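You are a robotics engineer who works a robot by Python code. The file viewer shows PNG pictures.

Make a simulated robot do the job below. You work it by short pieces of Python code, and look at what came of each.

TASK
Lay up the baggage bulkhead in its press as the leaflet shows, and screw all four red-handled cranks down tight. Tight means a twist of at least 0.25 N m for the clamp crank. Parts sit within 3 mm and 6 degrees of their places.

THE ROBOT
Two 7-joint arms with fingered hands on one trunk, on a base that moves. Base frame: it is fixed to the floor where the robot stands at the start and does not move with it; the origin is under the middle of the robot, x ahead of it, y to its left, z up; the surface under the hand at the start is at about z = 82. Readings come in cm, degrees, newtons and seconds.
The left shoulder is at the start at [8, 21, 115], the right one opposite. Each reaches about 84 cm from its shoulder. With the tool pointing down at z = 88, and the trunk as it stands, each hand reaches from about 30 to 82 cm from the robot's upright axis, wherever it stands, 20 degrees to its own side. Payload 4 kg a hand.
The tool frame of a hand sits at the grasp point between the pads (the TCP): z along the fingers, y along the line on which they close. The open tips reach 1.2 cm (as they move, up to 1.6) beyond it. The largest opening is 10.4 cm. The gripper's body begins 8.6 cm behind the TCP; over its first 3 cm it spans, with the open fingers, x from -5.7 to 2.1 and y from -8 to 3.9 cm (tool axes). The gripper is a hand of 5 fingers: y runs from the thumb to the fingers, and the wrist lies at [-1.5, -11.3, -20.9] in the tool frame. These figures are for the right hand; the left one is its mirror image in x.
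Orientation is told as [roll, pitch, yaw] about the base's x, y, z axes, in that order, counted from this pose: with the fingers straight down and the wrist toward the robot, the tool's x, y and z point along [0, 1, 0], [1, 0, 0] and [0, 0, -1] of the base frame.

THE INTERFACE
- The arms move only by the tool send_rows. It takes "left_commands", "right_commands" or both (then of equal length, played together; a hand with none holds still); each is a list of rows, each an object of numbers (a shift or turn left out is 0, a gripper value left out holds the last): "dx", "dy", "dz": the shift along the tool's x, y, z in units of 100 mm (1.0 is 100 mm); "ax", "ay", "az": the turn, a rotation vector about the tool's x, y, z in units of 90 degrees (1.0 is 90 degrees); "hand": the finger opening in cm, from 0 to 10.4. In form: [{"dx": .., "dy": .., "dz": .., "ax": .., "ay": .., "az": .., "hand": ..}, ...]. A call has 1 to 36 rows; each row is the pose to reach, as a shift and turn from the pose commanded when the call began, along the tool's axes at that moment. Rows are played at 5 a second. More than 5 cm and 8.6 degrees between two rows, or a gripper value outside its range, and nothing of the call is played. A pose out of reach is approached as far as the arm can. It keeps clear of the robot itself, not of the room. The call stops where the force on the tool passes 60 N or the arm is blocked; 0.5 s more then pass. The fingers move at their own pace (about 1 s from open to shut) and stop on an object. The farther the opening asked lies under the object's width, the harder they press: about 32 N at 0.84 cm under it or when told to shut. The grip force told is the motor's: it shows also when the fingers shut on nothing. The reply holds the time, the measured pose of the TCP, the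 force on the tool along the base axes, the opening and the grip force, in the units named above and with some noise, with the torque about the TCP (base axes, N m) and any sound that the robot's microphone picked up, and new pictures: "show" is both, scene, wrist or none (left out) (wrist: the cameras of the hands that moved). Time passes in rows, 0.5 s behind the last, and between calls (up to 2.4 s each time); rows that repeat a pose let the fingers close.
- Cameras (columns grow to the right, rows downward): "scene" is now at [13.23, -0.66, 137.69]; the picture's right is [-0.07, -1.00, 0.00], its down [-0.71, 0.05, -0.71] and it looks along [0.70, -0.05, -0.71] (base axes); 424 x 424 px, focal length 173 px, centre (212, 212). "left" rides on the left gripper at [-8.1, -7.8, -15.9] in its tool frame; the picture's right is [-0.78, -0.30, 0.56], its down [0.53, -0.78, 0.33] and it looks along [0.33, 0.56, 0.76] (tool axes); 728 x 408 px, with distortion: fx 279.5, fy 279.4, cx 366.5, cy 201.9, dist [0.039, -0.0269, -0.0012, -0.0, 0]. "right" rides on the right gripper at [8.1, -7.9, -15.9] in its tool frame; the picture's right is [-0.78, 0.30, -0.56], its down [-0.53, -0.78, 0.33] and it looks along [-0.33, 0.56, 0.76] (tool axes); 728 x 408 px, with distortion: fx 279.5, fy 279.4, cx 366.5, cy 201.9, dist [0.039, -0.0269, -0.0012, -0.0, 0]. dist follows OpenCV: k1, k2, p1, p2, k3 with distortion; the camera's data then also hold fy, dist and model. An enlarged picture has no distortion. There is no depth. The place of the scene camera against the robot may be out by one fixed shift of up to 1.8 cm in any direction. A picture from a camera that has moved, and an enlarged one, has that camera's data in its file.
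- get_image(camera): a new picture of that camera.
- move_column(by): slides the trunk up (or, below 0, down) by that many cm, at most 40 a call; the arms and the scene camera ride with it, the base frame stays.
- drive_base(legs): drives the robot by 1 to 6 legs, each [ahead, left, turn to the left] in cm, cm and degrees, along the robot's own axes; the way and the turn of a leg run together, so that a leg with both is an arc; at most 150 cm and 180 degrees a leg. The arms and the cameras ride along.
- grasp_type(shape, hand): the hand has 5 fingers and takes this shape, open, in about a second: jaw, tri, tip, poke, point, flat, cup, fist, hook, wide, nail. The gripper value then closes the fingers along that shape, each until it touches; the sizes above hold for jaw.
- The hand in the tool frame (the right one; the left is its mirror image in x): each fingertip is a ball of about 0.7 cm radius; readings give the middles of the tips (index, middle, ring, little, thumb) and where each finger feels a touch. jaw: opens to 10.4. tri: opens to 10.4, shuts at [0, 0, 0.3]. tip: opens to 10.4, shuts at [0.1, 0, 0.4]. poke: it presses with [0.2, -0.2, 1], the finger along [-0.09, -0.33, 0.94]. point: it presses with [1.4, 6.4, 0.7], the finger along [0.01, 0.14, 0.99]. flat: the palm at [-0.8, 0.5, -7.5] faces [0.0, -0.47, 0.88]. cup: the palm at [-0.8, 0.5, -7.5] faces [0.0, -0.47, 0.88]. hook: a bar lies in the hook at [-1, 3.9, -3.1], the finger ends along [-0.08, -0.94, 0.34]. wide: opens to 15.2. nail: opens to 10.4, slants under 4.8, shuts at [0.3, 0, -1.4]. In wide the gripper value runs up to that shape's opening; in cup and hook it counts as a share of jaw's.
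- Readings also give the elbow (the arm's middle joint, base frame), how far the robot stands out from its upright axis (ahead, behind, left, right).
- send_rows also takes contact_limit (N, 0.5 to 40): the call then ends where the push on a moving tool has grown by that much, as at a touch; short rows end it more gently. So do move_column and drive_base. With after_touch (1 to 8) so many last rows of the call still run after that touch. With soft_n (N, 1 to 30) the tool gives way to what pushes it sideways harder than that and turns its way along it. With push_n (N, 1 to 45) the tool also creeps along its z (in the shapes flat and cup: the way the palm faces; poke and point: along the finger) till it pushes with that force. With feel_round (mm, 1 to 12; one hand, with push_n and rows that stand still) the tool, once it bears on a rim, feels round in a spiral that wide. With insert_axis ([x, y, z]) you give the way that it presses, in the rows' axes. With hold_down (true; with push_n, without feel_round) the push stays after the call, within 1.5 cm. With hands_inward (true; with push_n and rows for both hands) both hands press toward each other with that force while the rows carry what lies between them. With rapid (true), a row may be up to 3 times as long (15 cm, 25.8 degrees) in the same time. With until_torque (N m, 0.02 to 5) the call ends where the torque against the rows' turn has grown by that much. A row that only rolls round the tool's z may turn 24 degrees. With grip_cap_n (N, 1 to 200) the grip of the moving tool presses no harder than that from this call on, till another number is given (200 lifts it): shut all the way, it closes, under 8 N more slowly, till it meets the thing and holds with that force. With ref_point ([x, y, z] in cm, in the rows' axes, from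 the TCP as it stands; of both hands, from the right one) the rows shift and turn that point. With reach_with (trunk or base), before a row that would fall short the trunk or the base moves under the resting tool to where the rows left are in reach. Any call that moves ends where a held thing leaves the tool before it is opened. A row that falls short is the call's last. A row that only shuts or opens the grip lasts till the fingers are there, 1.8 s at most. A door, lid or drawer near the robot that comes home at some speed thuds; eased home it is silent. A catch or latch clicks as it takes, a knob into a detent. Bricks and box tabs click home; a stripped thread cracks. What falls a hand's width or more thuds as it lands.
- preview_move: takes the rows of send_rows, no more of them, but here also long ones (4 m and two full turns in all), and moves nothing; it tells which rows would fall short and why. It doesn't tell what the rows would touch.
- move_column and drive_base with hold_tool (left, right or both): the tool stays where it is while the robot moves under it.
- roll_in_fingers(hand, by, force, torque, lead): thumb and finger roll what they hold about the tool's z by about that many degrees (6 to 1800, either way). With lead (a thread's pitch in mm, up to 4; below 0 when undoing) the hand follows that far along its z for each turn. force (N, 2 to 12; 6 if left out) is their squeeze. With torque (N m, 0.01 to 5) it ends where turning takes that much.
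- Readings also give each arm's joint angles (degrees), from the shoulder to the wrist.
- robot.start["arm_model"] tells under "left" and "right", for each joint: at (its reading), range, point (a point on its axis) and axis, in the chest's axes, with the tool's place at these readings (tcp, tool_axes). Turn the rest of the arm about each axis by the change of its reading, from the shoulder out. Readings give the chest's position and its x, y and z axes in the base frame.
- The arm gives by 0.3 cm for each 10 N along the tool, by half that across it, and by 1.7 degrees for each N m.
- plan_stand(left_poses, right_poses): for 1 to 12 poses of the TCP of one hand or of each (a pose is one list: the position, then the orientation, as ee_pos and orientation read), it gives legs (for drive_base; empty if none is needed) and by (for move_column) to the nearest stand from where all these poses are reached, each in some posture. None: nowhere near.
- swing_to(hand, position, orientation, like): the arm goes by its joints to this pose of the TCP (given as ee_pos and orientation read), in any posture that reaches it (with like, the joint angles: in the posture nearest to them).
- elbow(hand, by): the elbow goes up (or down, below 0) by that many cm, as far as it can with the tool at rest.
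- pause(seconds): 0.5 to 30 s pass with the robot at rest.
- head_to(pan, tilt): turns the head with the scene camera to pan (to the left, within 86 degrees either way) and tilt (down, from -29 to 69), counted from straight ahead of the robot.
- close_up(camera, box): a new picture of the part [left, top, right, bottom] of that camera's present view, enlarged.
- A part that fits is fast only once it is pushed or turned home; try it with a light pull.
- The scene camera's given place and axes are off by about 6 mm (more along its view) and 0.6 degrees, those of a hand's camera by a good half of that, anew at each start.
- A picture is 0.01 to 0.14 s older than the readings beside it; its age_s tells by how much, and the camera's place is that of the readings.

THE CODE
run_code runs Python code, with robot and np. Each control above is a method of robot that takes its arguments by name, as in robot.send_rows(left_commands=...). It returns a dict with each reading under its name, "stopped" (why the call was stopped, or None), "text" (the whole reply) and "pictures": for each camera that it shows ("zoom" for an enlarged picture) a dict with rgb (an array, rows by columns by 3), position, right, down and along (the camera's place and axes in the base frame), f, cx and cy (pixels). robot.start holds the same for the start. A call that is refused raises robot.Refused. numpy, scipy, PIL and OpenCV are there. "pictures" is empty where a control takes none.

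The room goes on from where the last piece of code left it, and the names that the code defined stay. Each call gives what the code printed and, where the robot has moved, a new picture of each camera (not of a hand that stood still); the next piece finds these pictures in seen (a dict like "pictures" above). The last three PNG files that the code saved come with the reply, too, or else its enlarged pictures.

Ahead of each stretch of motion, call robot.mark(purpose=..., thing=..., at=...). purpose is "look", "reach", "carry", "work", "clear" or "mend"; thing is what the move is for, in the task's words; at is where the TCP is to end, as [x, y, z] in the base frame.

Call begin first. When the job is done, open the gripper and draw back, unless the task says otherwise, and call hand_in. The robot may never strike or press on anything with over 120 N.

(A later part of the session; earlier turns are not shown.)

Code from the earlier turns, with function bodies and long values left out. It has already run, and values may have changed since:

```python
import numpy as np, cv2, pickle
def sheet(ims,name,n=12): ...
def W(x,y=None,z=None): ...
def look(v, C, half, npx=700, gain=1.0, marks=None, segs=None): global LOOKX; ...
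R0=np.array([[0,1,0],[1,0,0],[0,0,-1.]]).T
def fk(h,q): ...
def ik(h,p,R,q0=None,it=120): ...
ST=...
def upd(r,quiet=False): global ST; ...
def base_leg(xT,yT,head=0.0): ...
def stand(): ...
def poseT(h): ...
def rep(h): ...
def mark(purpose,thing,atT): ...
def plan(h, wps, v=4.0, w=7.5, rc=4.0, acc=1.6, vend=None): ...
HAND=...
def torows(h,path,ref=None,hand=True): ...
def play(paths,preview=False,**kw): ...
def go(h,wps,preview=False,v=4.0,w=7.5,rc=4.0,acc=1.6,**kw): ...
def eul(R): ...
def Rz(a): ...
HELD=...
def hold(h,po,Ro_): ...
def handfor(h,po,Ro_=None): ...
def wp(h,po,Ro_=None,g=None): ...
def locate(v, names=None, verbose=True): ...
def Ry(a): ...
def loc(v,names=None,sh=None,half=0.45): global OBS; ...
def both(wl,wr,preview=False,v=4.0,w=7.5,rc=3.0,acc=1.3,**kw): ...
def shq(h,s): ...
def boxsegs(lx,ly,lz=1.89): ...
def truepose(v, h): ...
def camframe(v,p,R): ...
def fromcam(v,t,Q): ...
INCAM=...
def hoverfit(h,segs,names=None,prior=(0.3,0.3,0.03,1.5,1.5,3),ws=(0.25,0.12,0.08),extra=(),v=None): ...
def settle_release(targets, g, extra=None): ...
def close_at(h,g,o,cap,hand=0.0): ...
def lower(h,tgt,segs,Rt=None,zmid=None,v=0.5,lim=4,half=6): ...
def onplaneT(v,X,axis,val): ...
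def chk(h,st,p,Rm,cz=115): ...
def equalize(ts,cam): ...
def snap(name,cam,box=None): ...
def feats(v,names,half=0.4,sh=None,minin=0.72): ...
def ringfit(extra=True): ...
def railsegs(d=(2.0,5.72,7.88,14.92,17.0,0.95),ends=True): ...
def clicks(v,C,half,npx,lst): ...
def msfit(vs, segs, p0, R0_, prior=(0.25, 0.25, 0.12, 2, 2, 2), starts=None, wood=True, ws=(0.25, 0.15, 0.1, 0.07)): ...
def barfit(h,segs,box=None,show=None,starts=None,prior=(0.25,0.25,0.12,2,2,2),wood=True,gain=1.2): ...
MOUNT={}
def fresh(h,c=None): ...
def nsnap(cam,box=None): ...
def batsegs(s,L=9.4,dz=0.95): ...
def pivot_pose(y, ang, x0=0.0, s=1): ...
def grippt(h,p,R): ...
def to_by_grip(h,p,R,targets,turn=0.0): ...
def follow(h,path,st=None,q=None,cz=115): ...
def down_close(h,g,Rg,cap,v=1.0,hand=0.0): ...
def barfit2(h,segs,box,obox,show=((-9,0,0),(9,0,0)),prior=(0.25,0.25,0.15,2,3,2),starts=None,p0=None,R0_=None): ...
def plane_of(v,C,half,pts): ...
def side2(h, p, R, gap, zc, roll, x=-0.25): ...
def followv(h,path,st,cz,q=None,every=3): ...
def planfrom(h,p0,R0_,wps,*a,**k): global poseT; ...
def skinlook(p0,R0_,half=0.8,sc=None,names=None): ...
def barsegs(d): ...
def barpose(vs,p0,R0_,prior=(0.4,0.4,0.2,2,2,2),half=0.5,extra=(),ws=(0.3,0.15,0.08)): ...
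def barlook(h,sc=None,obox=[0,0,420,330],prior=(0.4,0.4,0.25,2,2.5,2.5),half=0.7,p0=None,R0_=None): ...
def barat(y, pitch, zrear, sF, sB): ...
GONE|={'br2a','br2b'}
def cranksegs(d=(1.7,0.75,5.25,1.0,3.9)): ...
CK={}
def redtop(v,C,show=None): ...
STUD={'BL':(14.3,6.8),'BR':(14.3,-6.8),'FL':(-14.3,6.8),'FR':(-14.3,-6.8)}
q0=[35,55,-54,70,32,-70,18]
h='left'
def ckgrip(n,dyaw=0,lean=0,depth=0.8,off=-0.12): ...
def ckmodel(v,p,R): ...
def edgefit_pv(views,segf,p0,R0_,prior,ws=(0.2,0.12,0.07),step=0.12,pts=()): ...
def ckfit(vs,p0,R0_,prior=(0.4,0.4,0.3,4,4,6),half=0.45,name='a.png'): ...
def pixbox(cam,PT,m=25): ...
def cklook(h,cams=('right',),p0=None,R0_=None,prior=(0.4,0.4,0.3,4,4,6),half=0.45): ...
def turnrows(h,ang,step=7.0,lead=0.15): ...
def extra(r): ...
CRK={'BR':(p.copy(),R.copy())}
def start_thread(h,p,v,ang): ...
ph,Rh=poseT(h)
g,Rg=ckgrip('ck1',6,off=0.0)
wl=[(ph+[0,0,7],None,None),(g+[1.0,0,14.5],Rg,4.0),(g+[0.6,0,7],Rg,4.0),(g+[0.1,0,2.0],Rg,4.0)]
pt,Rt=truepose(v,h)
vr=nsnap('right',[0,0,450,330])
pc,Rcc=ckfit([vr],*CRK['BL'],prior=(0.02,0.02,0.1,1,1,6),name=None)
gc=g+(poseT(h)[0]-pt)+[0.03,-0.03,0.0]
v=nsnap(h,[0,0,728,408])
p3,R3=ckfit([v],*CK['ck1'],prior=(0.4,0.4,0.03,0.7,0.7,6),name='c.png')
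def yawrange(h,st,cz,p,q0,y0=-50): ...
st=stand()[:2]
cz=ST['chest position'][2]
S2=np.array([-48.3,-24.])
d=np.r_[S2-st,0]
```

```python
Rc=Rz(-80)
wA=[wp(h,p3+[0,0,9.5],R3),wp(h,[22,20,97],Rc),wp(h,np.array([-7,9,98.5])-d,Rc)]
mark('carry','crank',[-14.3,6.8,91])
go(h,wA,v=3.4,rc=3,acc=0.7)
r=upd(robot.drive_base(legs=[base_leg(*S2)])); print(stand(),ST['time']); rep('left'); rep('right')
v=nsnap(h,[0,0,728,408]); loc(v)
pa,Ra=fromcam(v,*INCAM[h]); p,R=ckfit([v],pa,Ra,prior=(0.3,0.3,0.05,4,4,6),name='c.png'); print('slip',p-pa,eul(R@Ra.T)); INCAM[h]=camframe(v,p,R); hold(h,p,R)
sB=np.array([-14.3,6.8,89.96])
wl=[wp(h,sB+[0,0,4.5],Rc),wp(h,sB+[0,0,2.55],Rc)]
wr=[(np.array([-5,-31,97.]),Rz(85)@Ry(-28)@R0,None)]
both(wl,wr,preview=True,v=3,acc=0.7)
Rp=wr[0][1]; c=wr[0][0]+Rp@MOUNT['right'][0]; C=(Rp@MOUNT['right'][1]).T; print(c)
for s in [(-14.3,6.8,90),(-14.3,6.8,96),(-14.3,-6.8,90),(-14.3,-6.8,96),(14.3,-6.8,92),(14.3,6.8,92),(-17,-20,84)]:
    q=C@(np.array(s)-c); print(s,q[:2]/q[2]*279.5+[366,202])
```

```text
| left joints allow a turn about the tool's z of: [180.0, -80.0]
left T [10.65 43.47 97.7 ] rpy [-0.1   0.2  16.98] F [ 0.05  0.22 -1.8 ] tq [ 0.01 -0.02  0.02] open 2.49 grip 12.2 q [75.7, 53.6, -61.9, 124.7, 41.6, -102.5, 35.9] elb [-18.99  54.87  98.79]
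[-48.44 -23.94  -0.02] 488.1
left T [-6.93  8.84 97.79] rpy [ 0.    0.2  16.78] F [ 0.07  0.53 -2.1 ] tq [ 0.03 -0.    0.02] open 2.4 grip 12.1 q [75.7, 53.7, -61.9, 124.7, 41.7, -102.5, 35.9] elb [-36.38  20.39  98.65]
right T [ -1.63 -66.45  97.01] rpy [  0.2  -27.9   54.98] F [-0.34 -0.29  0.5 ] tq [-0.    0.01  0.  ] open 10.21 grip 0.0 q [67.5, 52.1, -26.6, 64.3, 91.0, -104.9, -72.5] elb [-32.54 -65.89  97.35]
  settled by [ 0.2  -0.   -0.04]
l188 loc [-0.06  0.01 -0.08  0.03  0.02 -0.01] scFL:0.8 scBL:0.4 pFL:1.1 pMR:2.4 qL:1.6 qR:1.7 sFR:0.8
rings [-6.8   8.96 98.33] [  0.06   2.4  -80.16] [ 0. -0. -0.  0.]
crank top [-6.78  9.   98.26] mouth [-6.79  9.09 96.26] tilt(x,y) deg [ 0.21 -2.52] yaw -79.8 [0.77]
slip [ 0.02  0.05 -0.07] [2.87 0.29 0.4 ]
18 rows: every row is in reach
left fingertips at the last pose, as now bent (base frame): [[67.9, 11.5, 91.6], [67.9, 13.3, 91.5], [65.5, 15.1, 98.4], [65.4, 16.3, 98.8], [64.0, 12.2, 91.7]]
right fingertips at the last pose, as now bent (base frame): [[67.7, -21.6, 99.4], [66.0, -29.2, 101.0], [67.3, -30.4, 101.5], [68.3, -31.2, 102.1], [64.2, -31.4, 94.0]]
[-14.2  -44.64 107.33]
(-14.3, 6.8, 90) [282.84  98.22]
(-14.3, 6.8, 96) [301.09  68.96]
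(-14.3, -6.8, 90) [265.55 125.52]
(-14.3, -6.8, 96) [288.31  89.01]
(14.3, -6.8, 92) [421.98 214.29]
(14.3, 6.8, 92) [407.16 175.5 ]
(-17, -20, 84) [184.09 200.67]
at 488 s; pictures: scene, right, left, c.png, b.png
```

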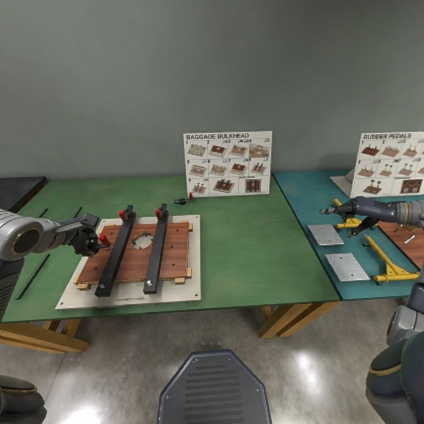

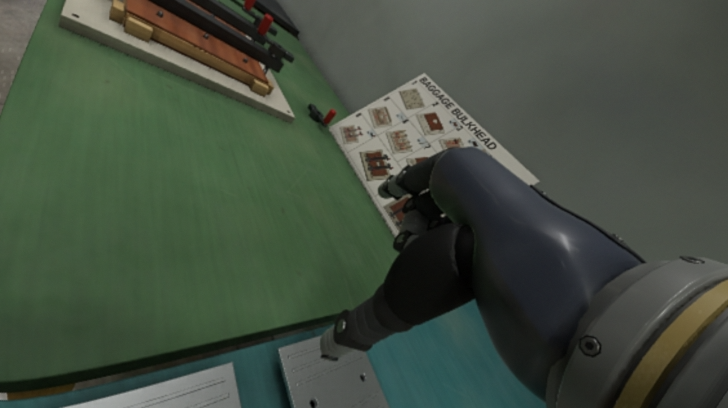

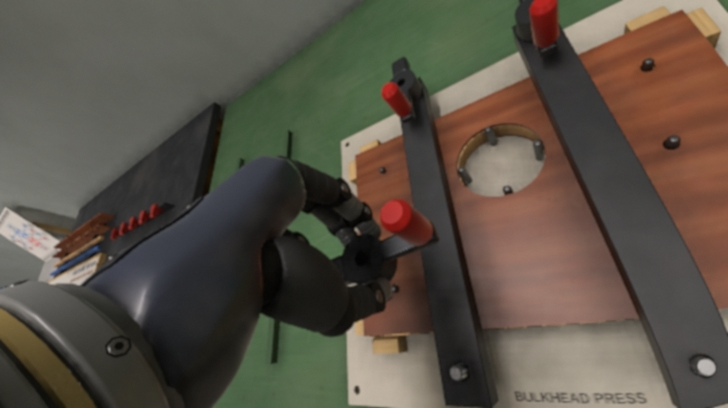

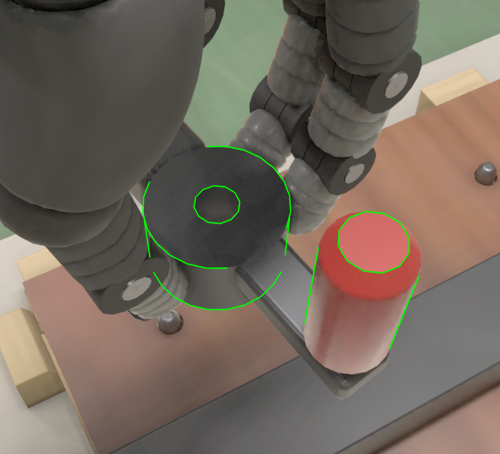

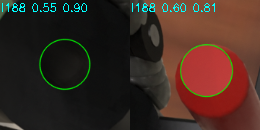

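```python
wr=[(np.array([-5,-35,97.]),Rz(85)@Ry(-28)@R0,None)]
mark('carry','crank',handfor(h,sB+[0,0,1.55],Rc)[0])
PL_=plan('left',wl,1.6,7.5,2.0,0.35); PR_=plan('right',wr,3.2,7.5,3,0.8); print(len(PL_),len(PR_))
play({'left':PL_,'right':PR_})
SBOX=[60,230,210,320]
def cklook(h,cams=('right',),p0=None,R0_=None,prior=(0.4,0.4,0.3,4,4,6),half=0.45):
    v=nsnap(h,[0,0,728,408]); loc(v); vs=[v]
    for c in cams:
        if c=='scene': u=nsnap('scene',SBOX); locate(u,verbose=None)
        else: u=nsnap(c,[100,0,460,300] if c=='right' else [280,0,728,330]); loc(u)
        vs.append(u)
    pa,Ra=fromcam(v,*INCAM[h])
    p,R=ckfit(vs,pa if p0 is None else p0,Ra if R0_ is None else R0_,prior,half); print('   slip',p-pa,eul(R@Ra.T)); INCAM[h]=camframe(v,p,R); hold(h,p,R)
    return p,R,vs
p,R,vs=cklook(h,('right','scene'))
```

```text
12 15
| left joints allow a turn about the tool's z of: [240.0, -20.0] / right joints allow a turn about the tool's z of: [120.0, -140.0]
left T [-14.29   6.63  92.  ] rpy [-2.4   1.   16.48] F [ 0.29 -0.34 -2.3 ] tq [ 0.03 -0.   -0.03] open 2.36 grip 12.0 q [103.4, 34.2, -84.0, 138.5, 31.3, -98.1, 25.5] elb [-46.07  13.    92.21]
right T [ -4.89 -35.23  96.93] rpy [ -0.3  -28.1   85.08] F [0.07 0.53 0.2 ] tq [0.01 0.   0.02] open 10.21 grip 0.1 q [44.6, 36.7, -38.7, 96.0, 91.1, -96.8, -56.9] elb [-29.58 -57.46  92.18]
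  settled by [0.05 0.11 0.08]
l189 loc [ 0.09 -0.02 -0.02  0.03 -0.05  0.  ] scBL:0.5 pML:0.6 pMR:0.1 qF:0.2 qB:0.6 qL:1.7 qR:0.7 sFR:0.5
  settled by [-0.23  0.01  0.06]
r190 loc [-0.05  0.07  0.01 -0.01 -0.13  0.01] scFR:0.4 pMR:1.5 pFR:0.4 qB:2.2
rings [-14.28   6.8   92.52] [ -0.17  -0.21 -79.9 ] [-0.32  0.11 -0.35 -0.04 -0.44 -0.02  0.17 -0.02  0.11 -0.09]
crank top [-14.29   6.75  92.58] mouth [-14.3    6.74  90.58] tilt(x,y) deg [0.44 0.33] yaw -80.5 [0.69, 0.59, 0.62]
   slip [-0.04 -0.05  0.13] [-0.38  0.28 -0.5 ]
at 492 s; pictures: scene, right, left, a.png, b.png
```

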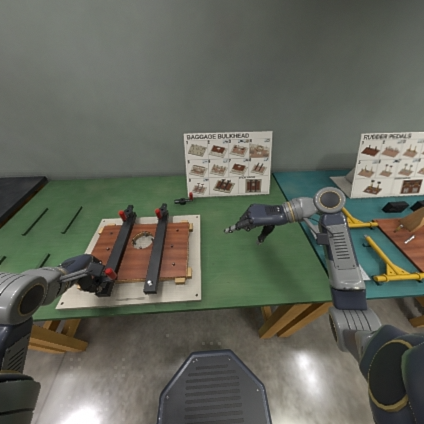

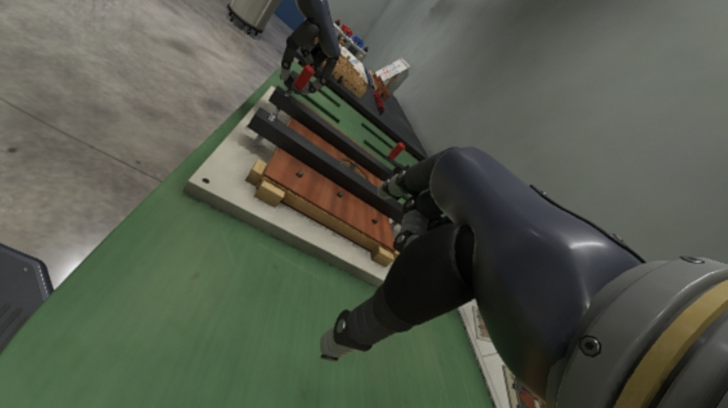

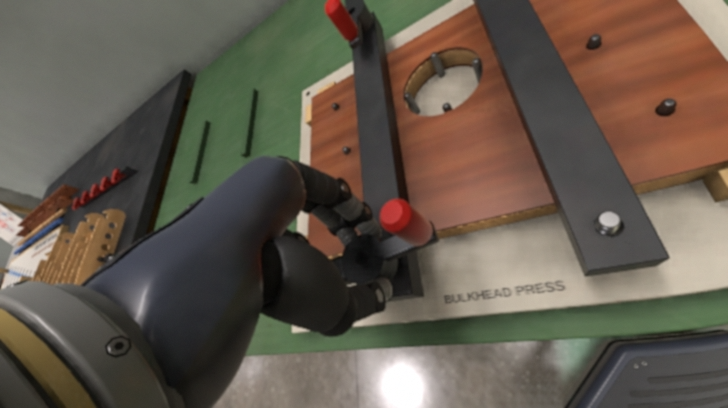

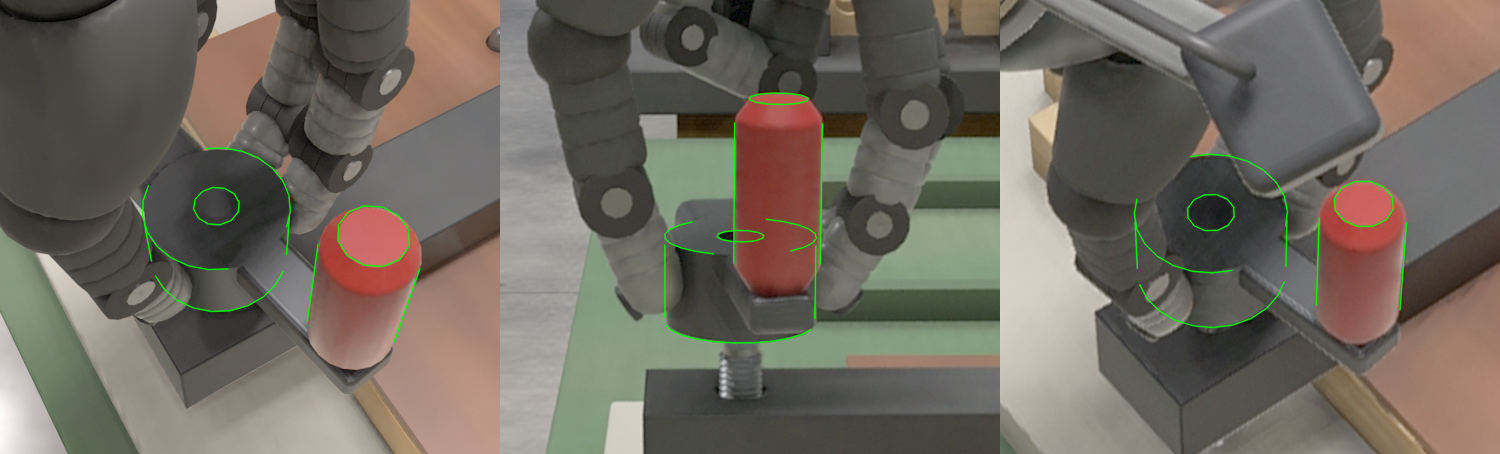

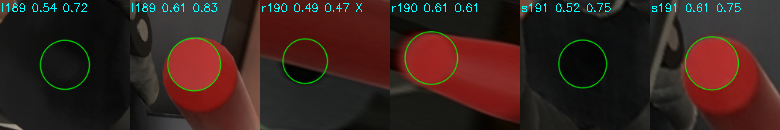

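```python
Rc=Rz(-82)
w=[wp(h,sB+[0,0,2.3],Rc),wp(h,sB+[0,0,1.42],Rc)]
r=go(h,w,v=0.2,w=1.3,acc=0.2,rc=0.05,contact_limit=3)
p,R,vs=cklook(h,('right','scene'))
for a in (-80,-90): print(robot.preview_move(left_commands=turnrows(h,a,6.5))['text'][:250])
```

```text
STOPPED: stopped in row 7 (left hand): the force on the tool changed by as much as was asked; the commanded pose now lies on the row's line, as far along as the tool got
| left joints allow a turn about the tool's z of: [230.0, -30.0] / stopped in row 7 (left hand): the force on the tool changed by as much as was asked; the commanded pose now lies on the row's line, as far along as the tool got
left T [-14.39   6.7   90.99] rpy [-2.3   0.1  14.88] F [-0.78 -0.19 -0.6 ] tq [0.04 0.04 0.03] open 2.34 grip 12.3 q [106.5, 15.0, -80.3, 138.1, 21.0, -101.4, 5.7] elb [-44.26   3.97  88.24]
l192 loc [ 0.01 -0.08 -0.02 -0.06 -0.   -0.03] scBL:0.2 pBL:0.5 pML:0.2 qF:0.2 qB:0.2 qR:0.5 sFR:0.2
  settled by [-0.22  0.02  0.07]
r193 loc [-0.23  0.05  0.02  0.02 -0.36 -0.01] scFR:0.5 pFL:7.3 pMR:1.5 pFR:0.3 qB:0.9 qL:0.7 sFR:0.9
rings [-14.37   6.65  91.73] [  0.43  -0.49 -82.47] [ 0.   -0.    0.    0.08  0.01 -0.05]
crank top [-14.3    6.79  91.54] mouth [-14.28   6.78  89.54] tilt(x,y) deg [-0.6   0.07] yaw -81.7 [0.72, 0.53, 0.53]
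   slip [-0.    0.02 -0.04] [-0.12 -0.34  0.36]
every row is in reach
left fingertips at the last pose, as now bent (base frame): [[65.5, 10.5, 90.5], [67.3, 10.7, 90.5], [68.7, 13.4, 97.3], [69.8, 13.7, 97.8], [65.7, 14.5, 90.6]]
every row is in reach
left fingertips at the last pose, as now bent (base frame): [[65.2, 10.6, 90.5], [67.0, 10.5, 90.5], [68.8, 12.9, 97.3], [70.0, 13.0, 97.8], [66.0, 14.5, 90.6]]
at 494 s; pictures: scene, left, a.png, b.png
```

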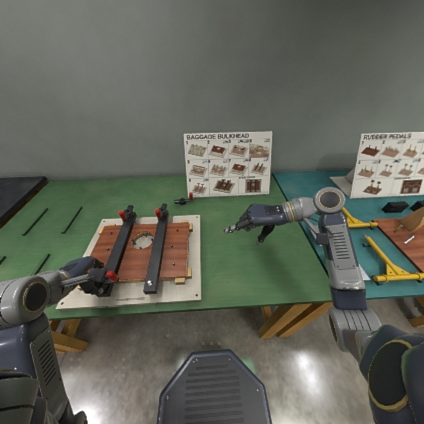

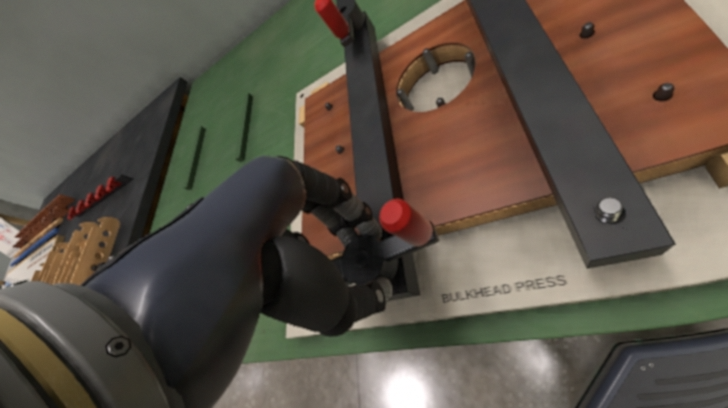

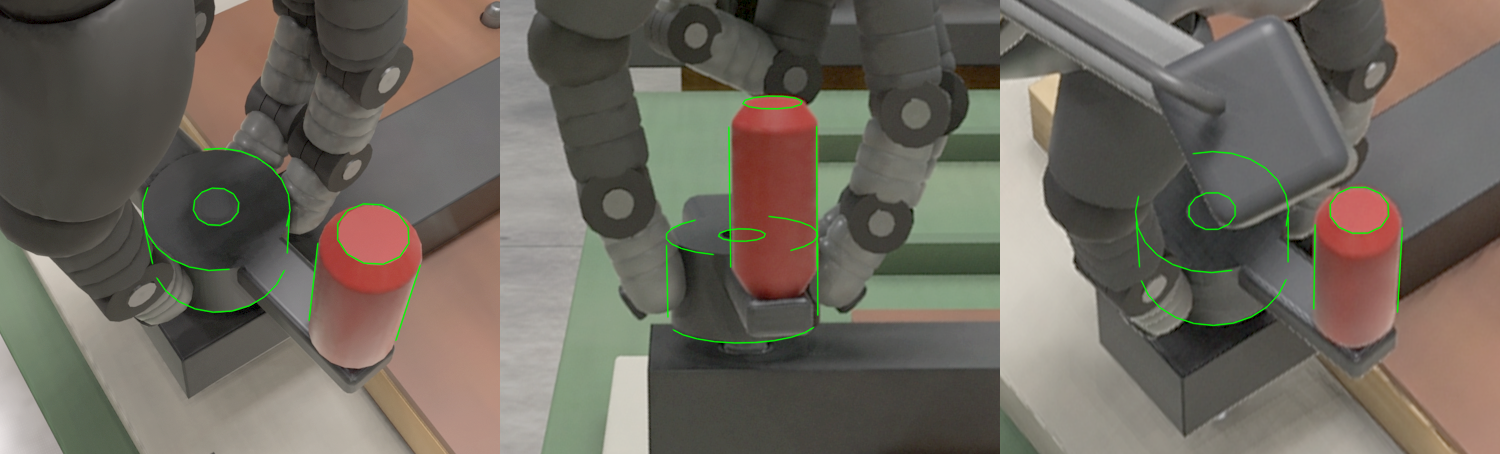

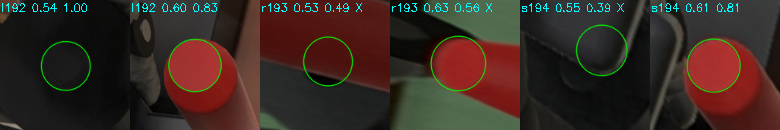

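```python
start_thread(h,p,vs[0],-85)
p,R,vs=cklook(h,('right','scene'))
```

```text
every row is in reach
left fingertips at the last pose, as now bent (base frame): [[65.3, 10.5, 90.5], [67.1, 10.6, 90.5], [68.7, 13.2, 97.3], [69.9, 13.4, 97.8
| left joints allow a turn about the tool's z of: [150.0, -110.0]
left T [-14.44   6.96  90.93] rpy [ -2.1    0.1  -70.02] F [ 0.02 -0.1   3.4 ] tq [-0.02 -0.01  0.07] open 2.34 grip 11.8 q [87.6, 44.1, -62.6, 107.2, 84.3, -107.7, -57.9] elb [-41.36  17.58  95.06]
| left joints allow a turn about the tool's z of: [150.0, -110.0]
left T [-14.36   6.91  91.02] rpy [ -2.3    0.1  -69.92] F [-0.82 -0.41 -4.1 ] tq [-0.   -0.02  0.02] open 2.27 grip 12.1 q [90.0, 48.4, -67.4, 107.4, 87.9, -103.4, -57.0] elb [-42.19  19.28  96.66]
l195 loc [ 0.07 -0.19  0.02  0.06 -0.06 -0.01] scFR:0.5 scBR:0.6 pML:0.1 pMR:0.4 pFR:0.9
  settled by [-0.11 -0.01  0.22]
r196 loc [-0.11  0.1  -0.03 -0.03 -0.1  -0.02] scFR:0.3 pMR:1.3 pFR:0.4 qL:1.9
rings [-14.32   6.82  91.49] [   0.41   -0.07 -166.28] [ 0.1   0.08  0.03 -0.09 -0.24 -0.01  0.05 -0.09 -0.08 -0.21]
crank top [-14.31   6.82  91.49] mouth [-14.31   6.81  89.49] tilt(x,y) deg [0.02 0.11] yaw -166.7 [0.77, 0.57, 0.6]
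   slip [ 0.04 -0.03 -0.08] [ 0.44  0.02 -0.16]
at 499 s; pictures: scene, left, a.png, b.png
```

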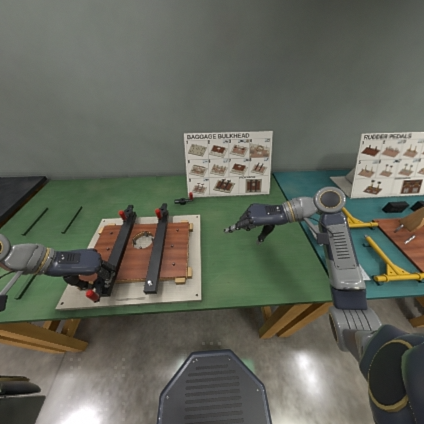

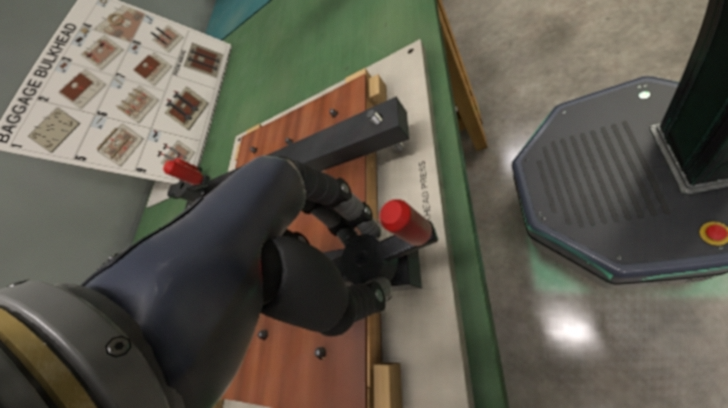

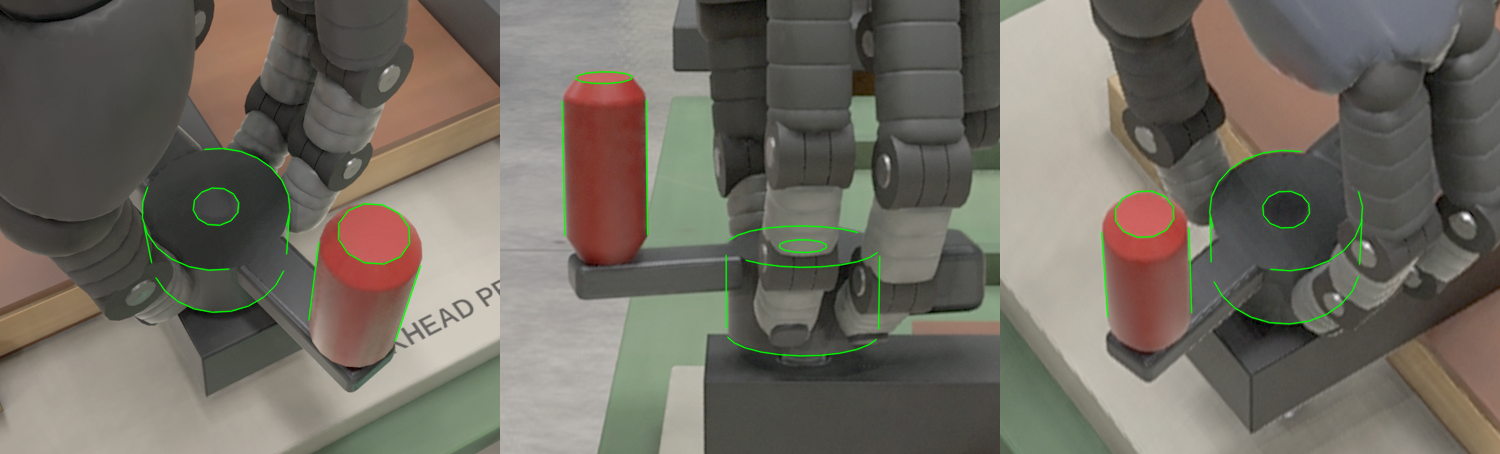

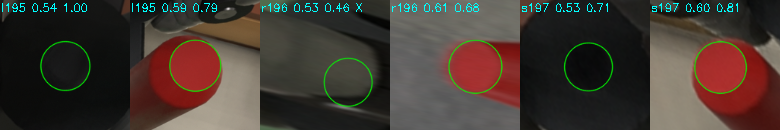

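```python
CRK['FL']=(p.copy(),R.copy()); GONE.add('sFL')
ph,Rh=poseT(h)
mark('clear','crank',ph+[0,0,6])
upd(robot.send_rows(left_commands=torows(h,[(ph+[0,0,0.05],Rh,4.4)]))); HAND[h]=4.4; rep(h)
g,Rg=ckgrip('ck4',3,4,off=0.0)
wl=[(ph+[0,0,8.5],None,None),(g+[-4,0,16.5],Rg,4.1),(g+[0,0,7],Rg,4.1),(g+[0,0,2.0],Rg,4.1)]
pv=go(h,wl+[(g,Rg,None)],preview=True)
assert 'every row is in reach' in pv['text']
pa=plan(h,wl,3.8,7.5,3,0.9); print([np.round(a[0]).astype(int).tolist() for a in pa])
mark('reach','crank',g)
play({h:pa})
v=nsnap(h,[0,0,728,408]); loc(v); pt,Rt=truepose(v,h); print(pt,poseT(h)[0],g)
print(pt+np.array(ST[h+'_fingertips'])@Rt.T)
sheet([look(v,W(g+[0,-1,1]),(8,6),700,gain=1.8)],'a.png',2)
```

```text
left T [-14.43   6.9   91.25] rpy [ -2.3    0.1  -70.02] F [-0.    0.82  0.3 ] tq [-0.01  0.02  0.  ] open 4.47 grip 0.1 q [89.8, 48.6, -67.1, 107.4, 88.2, -103.6, -56.8] elb [-42.06  19.24  96.84]
21 rows: every row is in reach
left fingertips at the last pose, as now bent (base frame): [[105.4, -18.5, 83.4], [105.6, -16.7, 83.4], [101.7, -14.6, 89.3], [101.7, -13.5, 89.9], [99.6, -16.9, 83.1]]
[[-14, 7, 92], [-14, 7, 93], [-14, 7, 96], [-14, 7, 98], [-12, 6, 100], [-8, 4, 100], [-5, 2, 100], [-1, 0, 100], [2, -1, 100], [5, -3, 100], [9, -5, 100], [12, -7, 100], [15, -8, 100], [19, -10, 100], [22, -12, 100], [25, -13, 99], [26, -13, 96], [27, -13, 93], [28, -13, 90], [28, -13, 88], [28, -13, 87], [28, -13, 86], [28, -13, 86]]
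| left joints allow a turn about the tool's z of: [40.0, -20.0]
left T [ 28.29 -13.09  85.75] rpy [ 0.2  -4.    7.08] F [-0.41 -0.41  0.5 ] tq [0.   0.   0.04] open 4.21 grip 0.1 q [1.9, 74.8, -73.6, 25.6, 42.7, -49.2, 41.2] elb [-11.45  -0.04 108.57]
  settled by [0.1  0.08 0.06]
l198 loc [ 0.1   0.07 -0.02  0.02 -0.02  0.  ] ck4:0.1
[ 28.3  -13.07  85.73] [ 28.38 -13.01  85.81] [ 28.28 -12.99  83.54]
[[ 31.24 -13.66  85.44]
 [ 31.01 -11.88  85.58]
 [ 26.86 -10.7   91.16]
 [ 26.61  -9.63  91.84]
 [ 25.57 -13.41  85.2 ]]
at 506 s; pictures: scene, left, a.png
```

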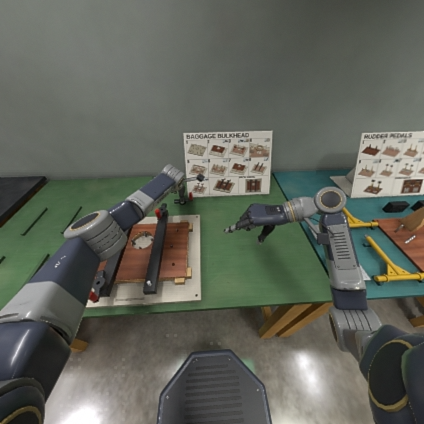

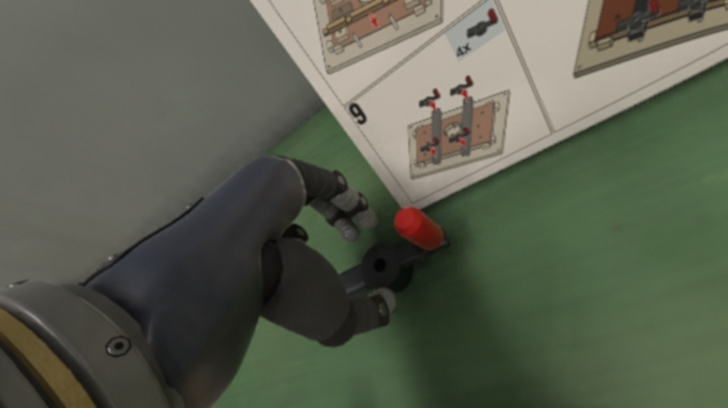

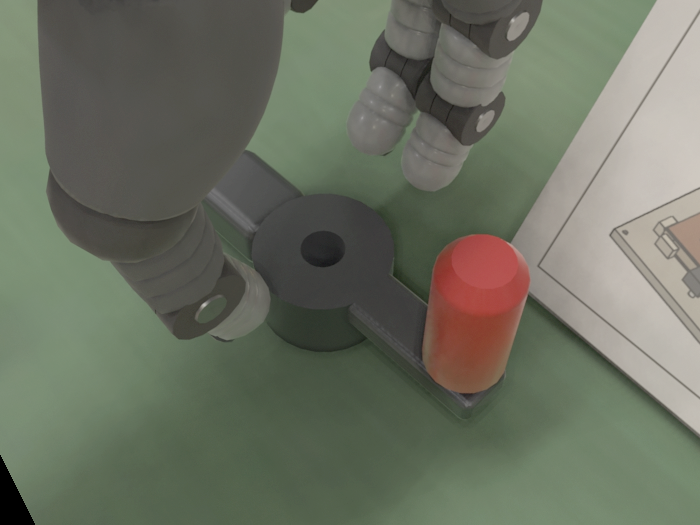

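```python
gc=g+(poseT(h)[0]-pt)+[0,-0.02,0.0]
mark('reach','crank',gc)
down_close(h,gc,Rg,12,v=0.8)
GONE.add('ck4')
v=nsnap(h,[0,0,728,408])
c4,R4=CK['ck4']
p3,R3=ckfit([v],c4+(poseT(h)[0]-g)*[0,0,1],R4,prior=(0.4,0.4,0.06,2,2,6),name='c.png')
INCAM[h]=camframe(v,p3,R3); hold(h,p3,R3); print(HELD[h][0])
assert np.linalg.norm(HELD[h][0][:2])<0.5 and abs(ST['left_opening']-2.5)<0.5
sB=np.array([-14.3,-6.8,89.96]); Rc=Rz(-110)
w=[wp(h,p3+[-1,0,8],R3),wp(h,[21,-13.5,99.5],R3),wp(h,[3,-11,99.5],Rz(-97)),wp(h,sB+[0,0,5.5],Rc),wp(h,sB+[0,0,2.55],Rc)]
pa=plan(h,w,3.4,7.5,3,0.7); print([np.round(a[0]).astype(int).tolist() for a in pa])
pv=play({h:pa},preview=True); assert 'every row is in reach' in pv['text']
mark('carry','crank',handfor(h,sB+[0,0,1.55],Rc)[0])
play({h:pa})
p,R,vs=cklook(h,('right','scene'))
```

```text
left T [ 28.29 -13.15  83.4 ] rpy [-0.2  -3.8   7.68] F [-0.53  0.48 -0.4 ] tq [-0.03  0.    0.  ] open 2.71 grip 6.9 q [0.3, 73.1, -73.0, 22.1, 42.3, -46.2, 41.2] elb [-12.02  -0.76 107.91]
  tips [[-0.86, 1.77, 0.38], [0.89, 1.77, 0.35], [-0.06, -2.36, 0.32]] touch [[-0.6, 1.29, 0.33], [0.72, 1.43, 0.42], None, None, [0.04, -1.76, 0.4]]
  settled by [-0.05  0.06  0.11]
rings [ 28.16 -12.91  83.97] [  0.13   0.11 -86.87] [ 0. -0. -0. -0.]
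crank top [ 28.13 -12.95  84.04] mouth [ 28.14 -12.95  82.04] tilt(x,y) deg [-0.11  0.06] yaw -87.3 [0.85]
[ 0.16 -0.05 -0.53]
[[28, -13, 84], [28, -13, 85], [28, -13, 87], [27, -13, 89], [26, -13, 92], [24, -13, 95], [22, -14, 98], [19, -13, 99], [16, -13, 99], [13, -13, 99], [10, -12, 99], [6, -12, 99], [3, -11, 99], [0, -10, 98], [-4, -10, 97], [-7, -9, 97], [-9, -8, 96], [-12, -8, 96], [-13, -7, 95], [-14, -7, 94], [-14, -7, 93], [-14, -7, 92], [-14, -7, 92]]
23 rows: left hand would fall short: row 20, 21 (row 20: the arm would meet the robot's body; short by 0.6 cm and 0.0 degrees; another posture of the arm reaches the last pose; with reach_with the robot looks for a place from which the rows are in reach)
left fingertips at the last pose, as now bent (base frame): [[63.9, -2.6, 91.5], [64.9, -1.1, 91.5], [63.1, 1.8, 97.4], [63.5, 2.8, 98.0], [60.8, 0.2, 91.3]]
Traceback (most recent call last):
  File "code169", line 13, in <module>
    pv=play({h:pa},preview=True); assert 'every row is in reach' in pv['text']
                                         ^^^^^^^^^^^^^^^^^^^^^^^^^^^^^^^^^^^^^
AssertionError
at 508 s; pictures: scene, left, c.png, b.png
```

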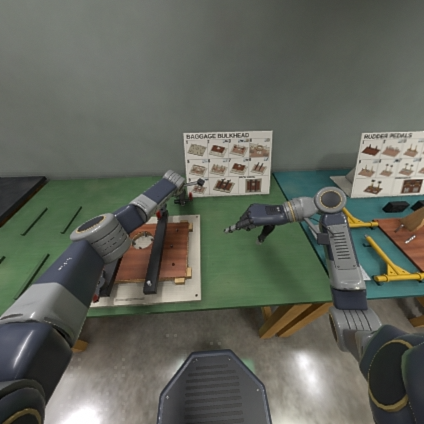

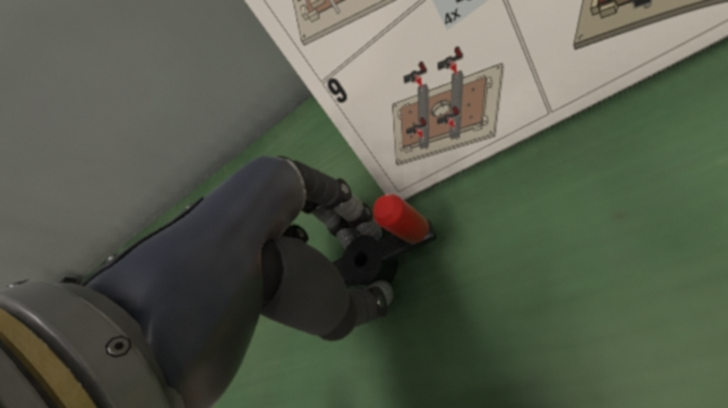

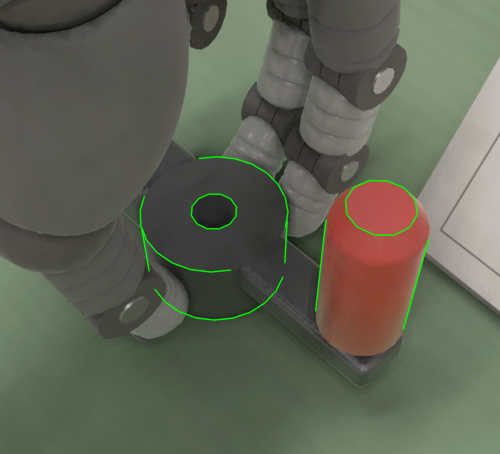

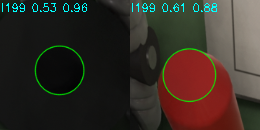

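```python
for y0 in (-125,-135,-145,-80,-60):
    Rc=Rz(y0)
    w=[wp(h,p3+[-1,0,8],R3),wp(h,[21,-13.5,99.5],R3),wp(h,[3,-11,99.5],Rz((y0-87)/2)),wp(h,sB+[0,0,5.5],Rc),wp(h,sB+[0,0,1.5],Rc)]
    pa=plan(h,w,4.5,7.5,3,1.2)
    pa+=[wp(h,sB+[0,0,1.5],Rz(y0-a)) for a in range(8,81,8)]
    r=robot.preview_move(left_commands=torows(h,pa[:36],hand=False)); print(y0,len(pa),r['text'].split('\n')[0][:260])
    followv(h,pa,stand()[:2],ST['chest position'][2],every=4)
```

```text
-125 28 every row is in reach
left worst 0.01 [ 67.  71. -89. 105. 111. -84. -73.] [[-12, -1, 108], [-12, 6, 112], [-19, 16, 109], [-33, 23, 104], [-42, 22, 101], [-42, 25, 105], [-37, 25, 106], [-31, 24, 107]]
-135 28 every row is in reach
left worst 0.01 [ 62.  69. -86. 102. 110. -92. -79.] [[-12, -1, 108], [-12, 6, 112], [-19, 17, 109], [-34, 23, 104], [-43, 22, 101], [-41, 24, 103], [-35, 24, 105], [-29, 23, 106]]
-145 28 every row is in reach
left worst 0.01 [ 58.  68. -84.  98. 110. -98. -86.] [[-12, -1, 108], [-12, 6, 112], [-20, 17, 109], [-34, 23, 103], [-42, 22, 100], [-39, 23, 102], [-33, 23, 104], [-27, 22, 106]]
-80 28 every row is in reach
left worst 0.01 [  78.  101. -113.  125.  113.  -29.  -39.] [[-12, -1, 108], [-12, 6, 112], [-17, 14, 110], [-23, 19, 106], [-27, 20, 104], [-34, 26, 110], [-37, 26, 122], [-36, 26, 123]]
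-60 28 every row is in reach
left worst 0.01 [  68.  119. -128.  133.   25.   -8.   72.] [[-12, -1, 108], [-12, 6, 112], [-16, 13, 110], [-18, 16, 113], [-17, 16, 115], [-22, 21, 120], [-31, 24, 127], [-32, 21, 133]]
at 508 s; pictures: scene
```

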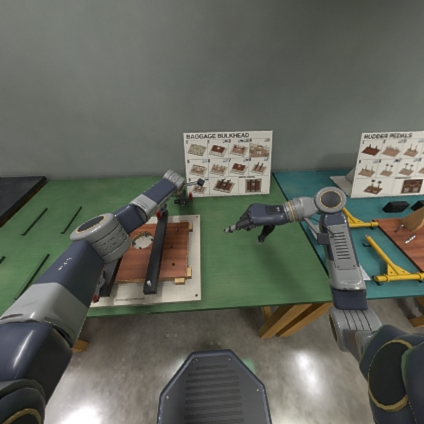

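```python
Rc=Rz(-132)
w=[wp(h,p3+[-1,0,8],R3),wp(h,[21,-13.5,99.5],R3),wp(h,[3,-11,99.5],Rz(-109)),wp(h,sB+[0,0,5.5],Rc),wp(h,sB+[0,0,2.55],Rc)]
pa=plan(h,w,3.4,7.5,3,0.7)
pv=play({h:pa},preview=True); assert 'every row is in reach' in pv['text']
mark('carry','crank',handfor(h,sB+[0,0,1.55],Rc)[0])
play({h:pa})
p,R,vs=cklook(h,('right','scene'))
```

```text
23 rows: every row is in reach
left fingertips at the last pose, as now bent (base frame): [[63.2, -2.9, 91.5], [64.6, -1.9, 91.5], [64.0, 1.5, 97.4], [64.7, 2.3, 98.0], [61.3, 0.8, 91.3]]
| left joints allow a turn about the tool's z of: [220.0, -50.0]
left T [-14.33  -6.9   91.88] rpy [ -0.1   -3.6  -36.72] F [ 0.02 -0.51 -1.4 ] tq [ 0.03  0.02 -0.01] open 2.58 grip 12.5 q [90.4, 60.0, -97.9, 137.5, 57.5, -66.5, 8.9] elb [-42.36  23.14 102.83]
  settled by [-0.03  0.13  0.06]
l200 loc [ 0.05 -0.15 -0.02 -0.   -0.03  0.05] scFR:0.2 scBR:0.1
  settled by [-0.12 -0.06 -0.07]
r201 loc [ 0.02  0.02 -0.03 -0.09 -0.07 -0.02] scFR:0.2 pBR:0.7 pMR:0.5 qB:4.3 qR:10.9
rings [-14.34  -6.76  92.52] [   0.26    3.57 -132.82] [ 0.17 -0.02  0.22 -0.03 -0.08 -0.1  -0.1  -0.12]
crank top [-14.32  -6.77  92.49] mouth [-14.23  -6.69  90.49] tilt(x,y) deg [-2.73 -2.25] yaw -132.8 [0.76, 0.74, 0.72]
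   slip [ 0.04 -0.02 -0.02] [ 2.13 -2.77 -1.07]
at 514 s; pictures: scene, left, a.png, b.png
```

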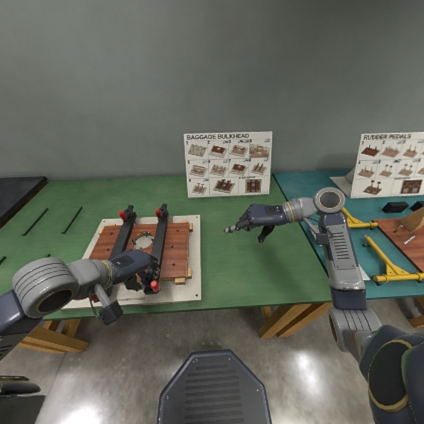

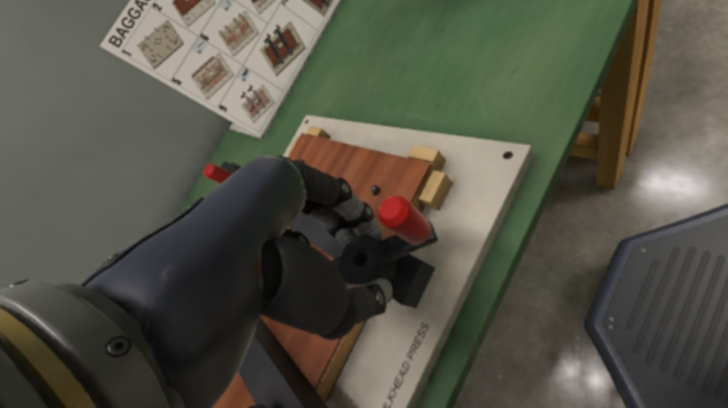

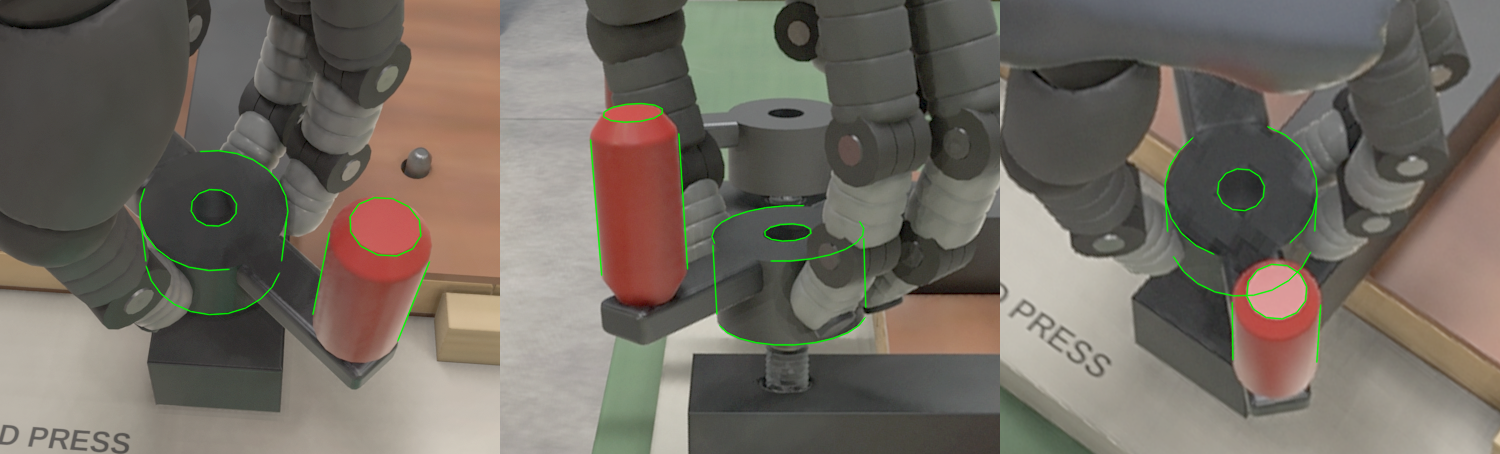

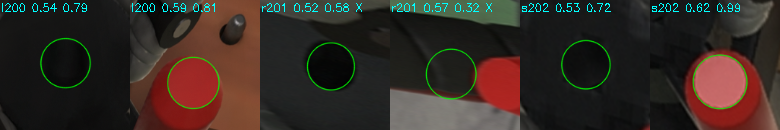

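```python
Rc=Rz(-133)
w=[wp(h,sB+[0,0,2.33],Rc),wp(h,sB+[0,0,1.42],Rc)]
r=go(h,w,v=0.18,w=1.3,acc=0.2,rc=0.05,contact_limit=3)
p,R,vs=cklook(h,('right','scene'))
```

```text
| left joints allow a turn about the tool's z of: [210.0, -60.0]
left T [-14.38  -6.98  90.8 ] rpy [ -3.6   -3.1  -37.02] F [-0.46  0.19  0.9 ] tq [-0.01 -0.03  0.02] open 2.63 grip 11.9 q [91.6, 59.2, -99.2, 134.6, 61.2, -64.9, 5.8] elb [-43.05  23.13 102.3 ]
  settled by [0.03 0.06 0.11]
l203 loc [ 0.03 -0.06 -0.03 -0.02 -0.06  0.03] scFR:0.4 scBR:0.2 pFR:0.5
  settled by [-0.13 -0.05 -0.07]
r204 loc [-0.04  0.08 -0.06 -0.15 -0.18 -0.08] scFR:0.4 pBR:1.1 pMR:1.2 pFR:0.3 qB:2.4 qL:1.5
rings [-14.32  -6.78  91.52] [   0.4     0.05 -133.27] [ 0.03  0.03  0.08 -0.01 -0.05 -0.09  0.11  0.07  0.06 -0.1  -0.06  0.05]
crank top [-14.31  -6.79  91.51] mouth [-14.32  -6.79  89.51] tilt(x,y) deg [ 0.11 -0.1 ] yaw -133.7 [0.77, 0.77, 0.66]
   slip [-0.    0.03  0.09] [ 0.36  0.37 -0.54]
at 515 s; pictures: scene, left, a.png, b.png
```

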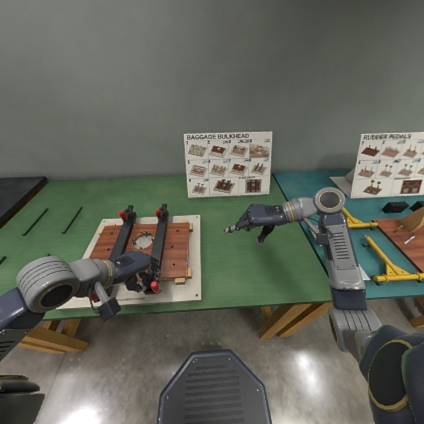

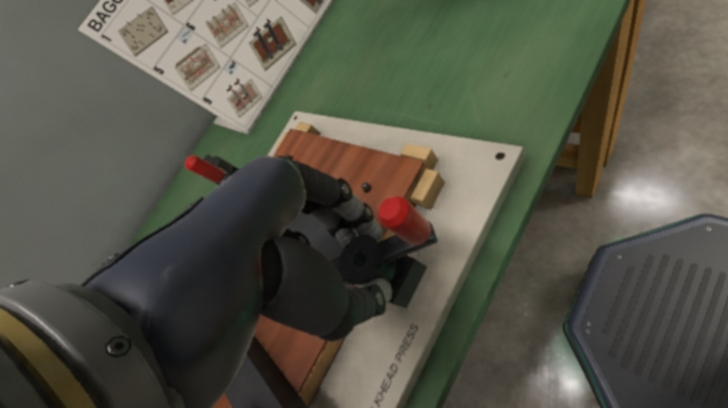

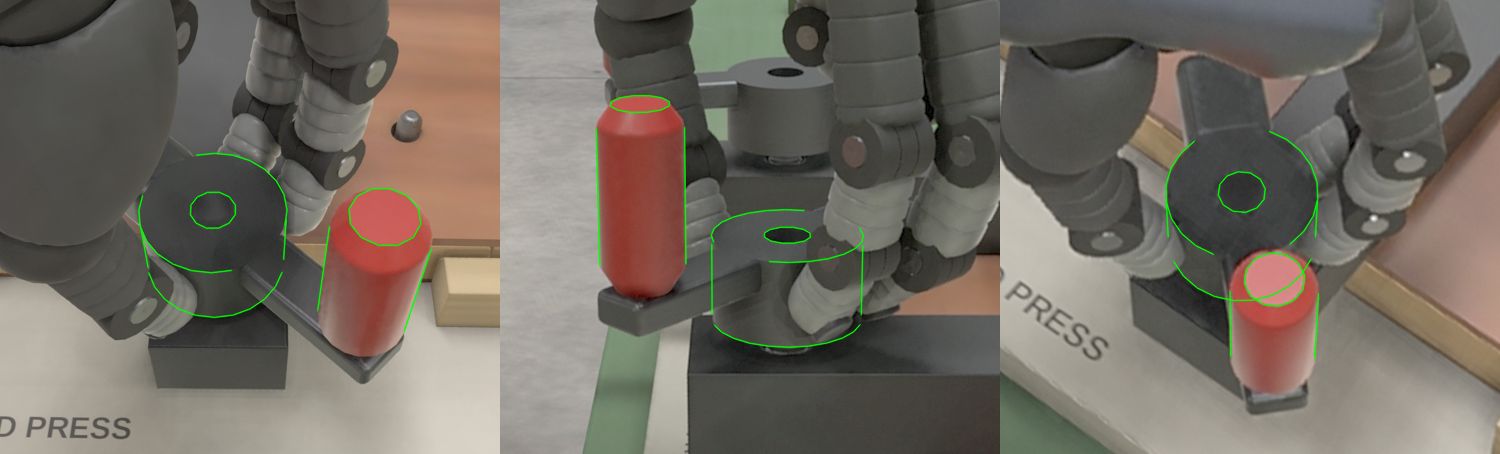

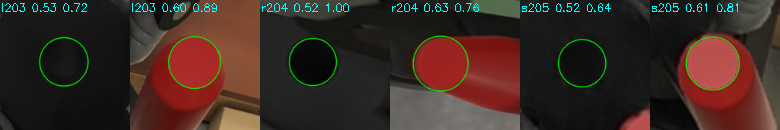

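```python
start_thread(h,p,vs[0],-85)
p,R,vs=cklook(h,('right','scene'))
```

```text
every row is in reach
left fingertips at the last pose, as now bent (base frame): [[60.8, -1.5, 90.5], [62.0, -3.0, 90.4], [65.2, -2.6, 96.9], [66.2, -3.3, 97.4
| left joints allow a turn about the tool's z of: [130.0, -140.0]
left T [-14.53  -6.63  90.82] rpy [  -3.5    -3.3  -122.02] F [0.68 2.23 1.7 ] tq [ 0.04 -0.03  0.04] open 2.62 grip 12.0 q [59.2, 68.1, -84.9, 99.7, 109.6, -95.1, -77.9] elb [-28.07  22.15 105.78]
  settled by [0.11 0.08 0.2 ]
| left joints allow a turn about the tool's z of: [130.0, -140.0]
left T [-14.44  -6.63  90.87] rpy [  -3.6    -3.3  -121.92] F [ 0.73  2.45 -5.  ] tq [0.05 0.01 0.06] open 2.54 grip 11.8 q [59.1, 68.2, -84.7, 99.8, 109.7, -95.2, -77.6] elb [-27.93  22.14 105.89]
  settled by [0.14 0.07 0.23]
l206 loc [ 0.03 -0.21  0.13 -0.07 -0.02 -0.01] pMR:0.1
  settled by [-0.13 -0.06 -0.07]
r207 loc [-0.01  0.01 -0.04 -0.08 -0.12 -0.03] scFR:0.2 pBR:0.7 pMR:0.7 pFR:0.2 qB:3.7
rings [-14.32  -6.8   91.49] [ -0.22  -0.02 141.72] [ 0.02  0.03  0.02  0.16 -0.   -0.29  0.15  0.02]
crank top [-14.33  -6.8   91.47] mouth [-14.33  -6.79  89.47] tilt(x,y) deg [ 0.03 -0.22] yaw 141.8 [0.78, 0.54, 0.54]
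   slip [-0.03 -0.02 -0.18] [ 0.13 -0.02  0.56]
at 520 s; pictures: scene, left, a.png, b.png
```

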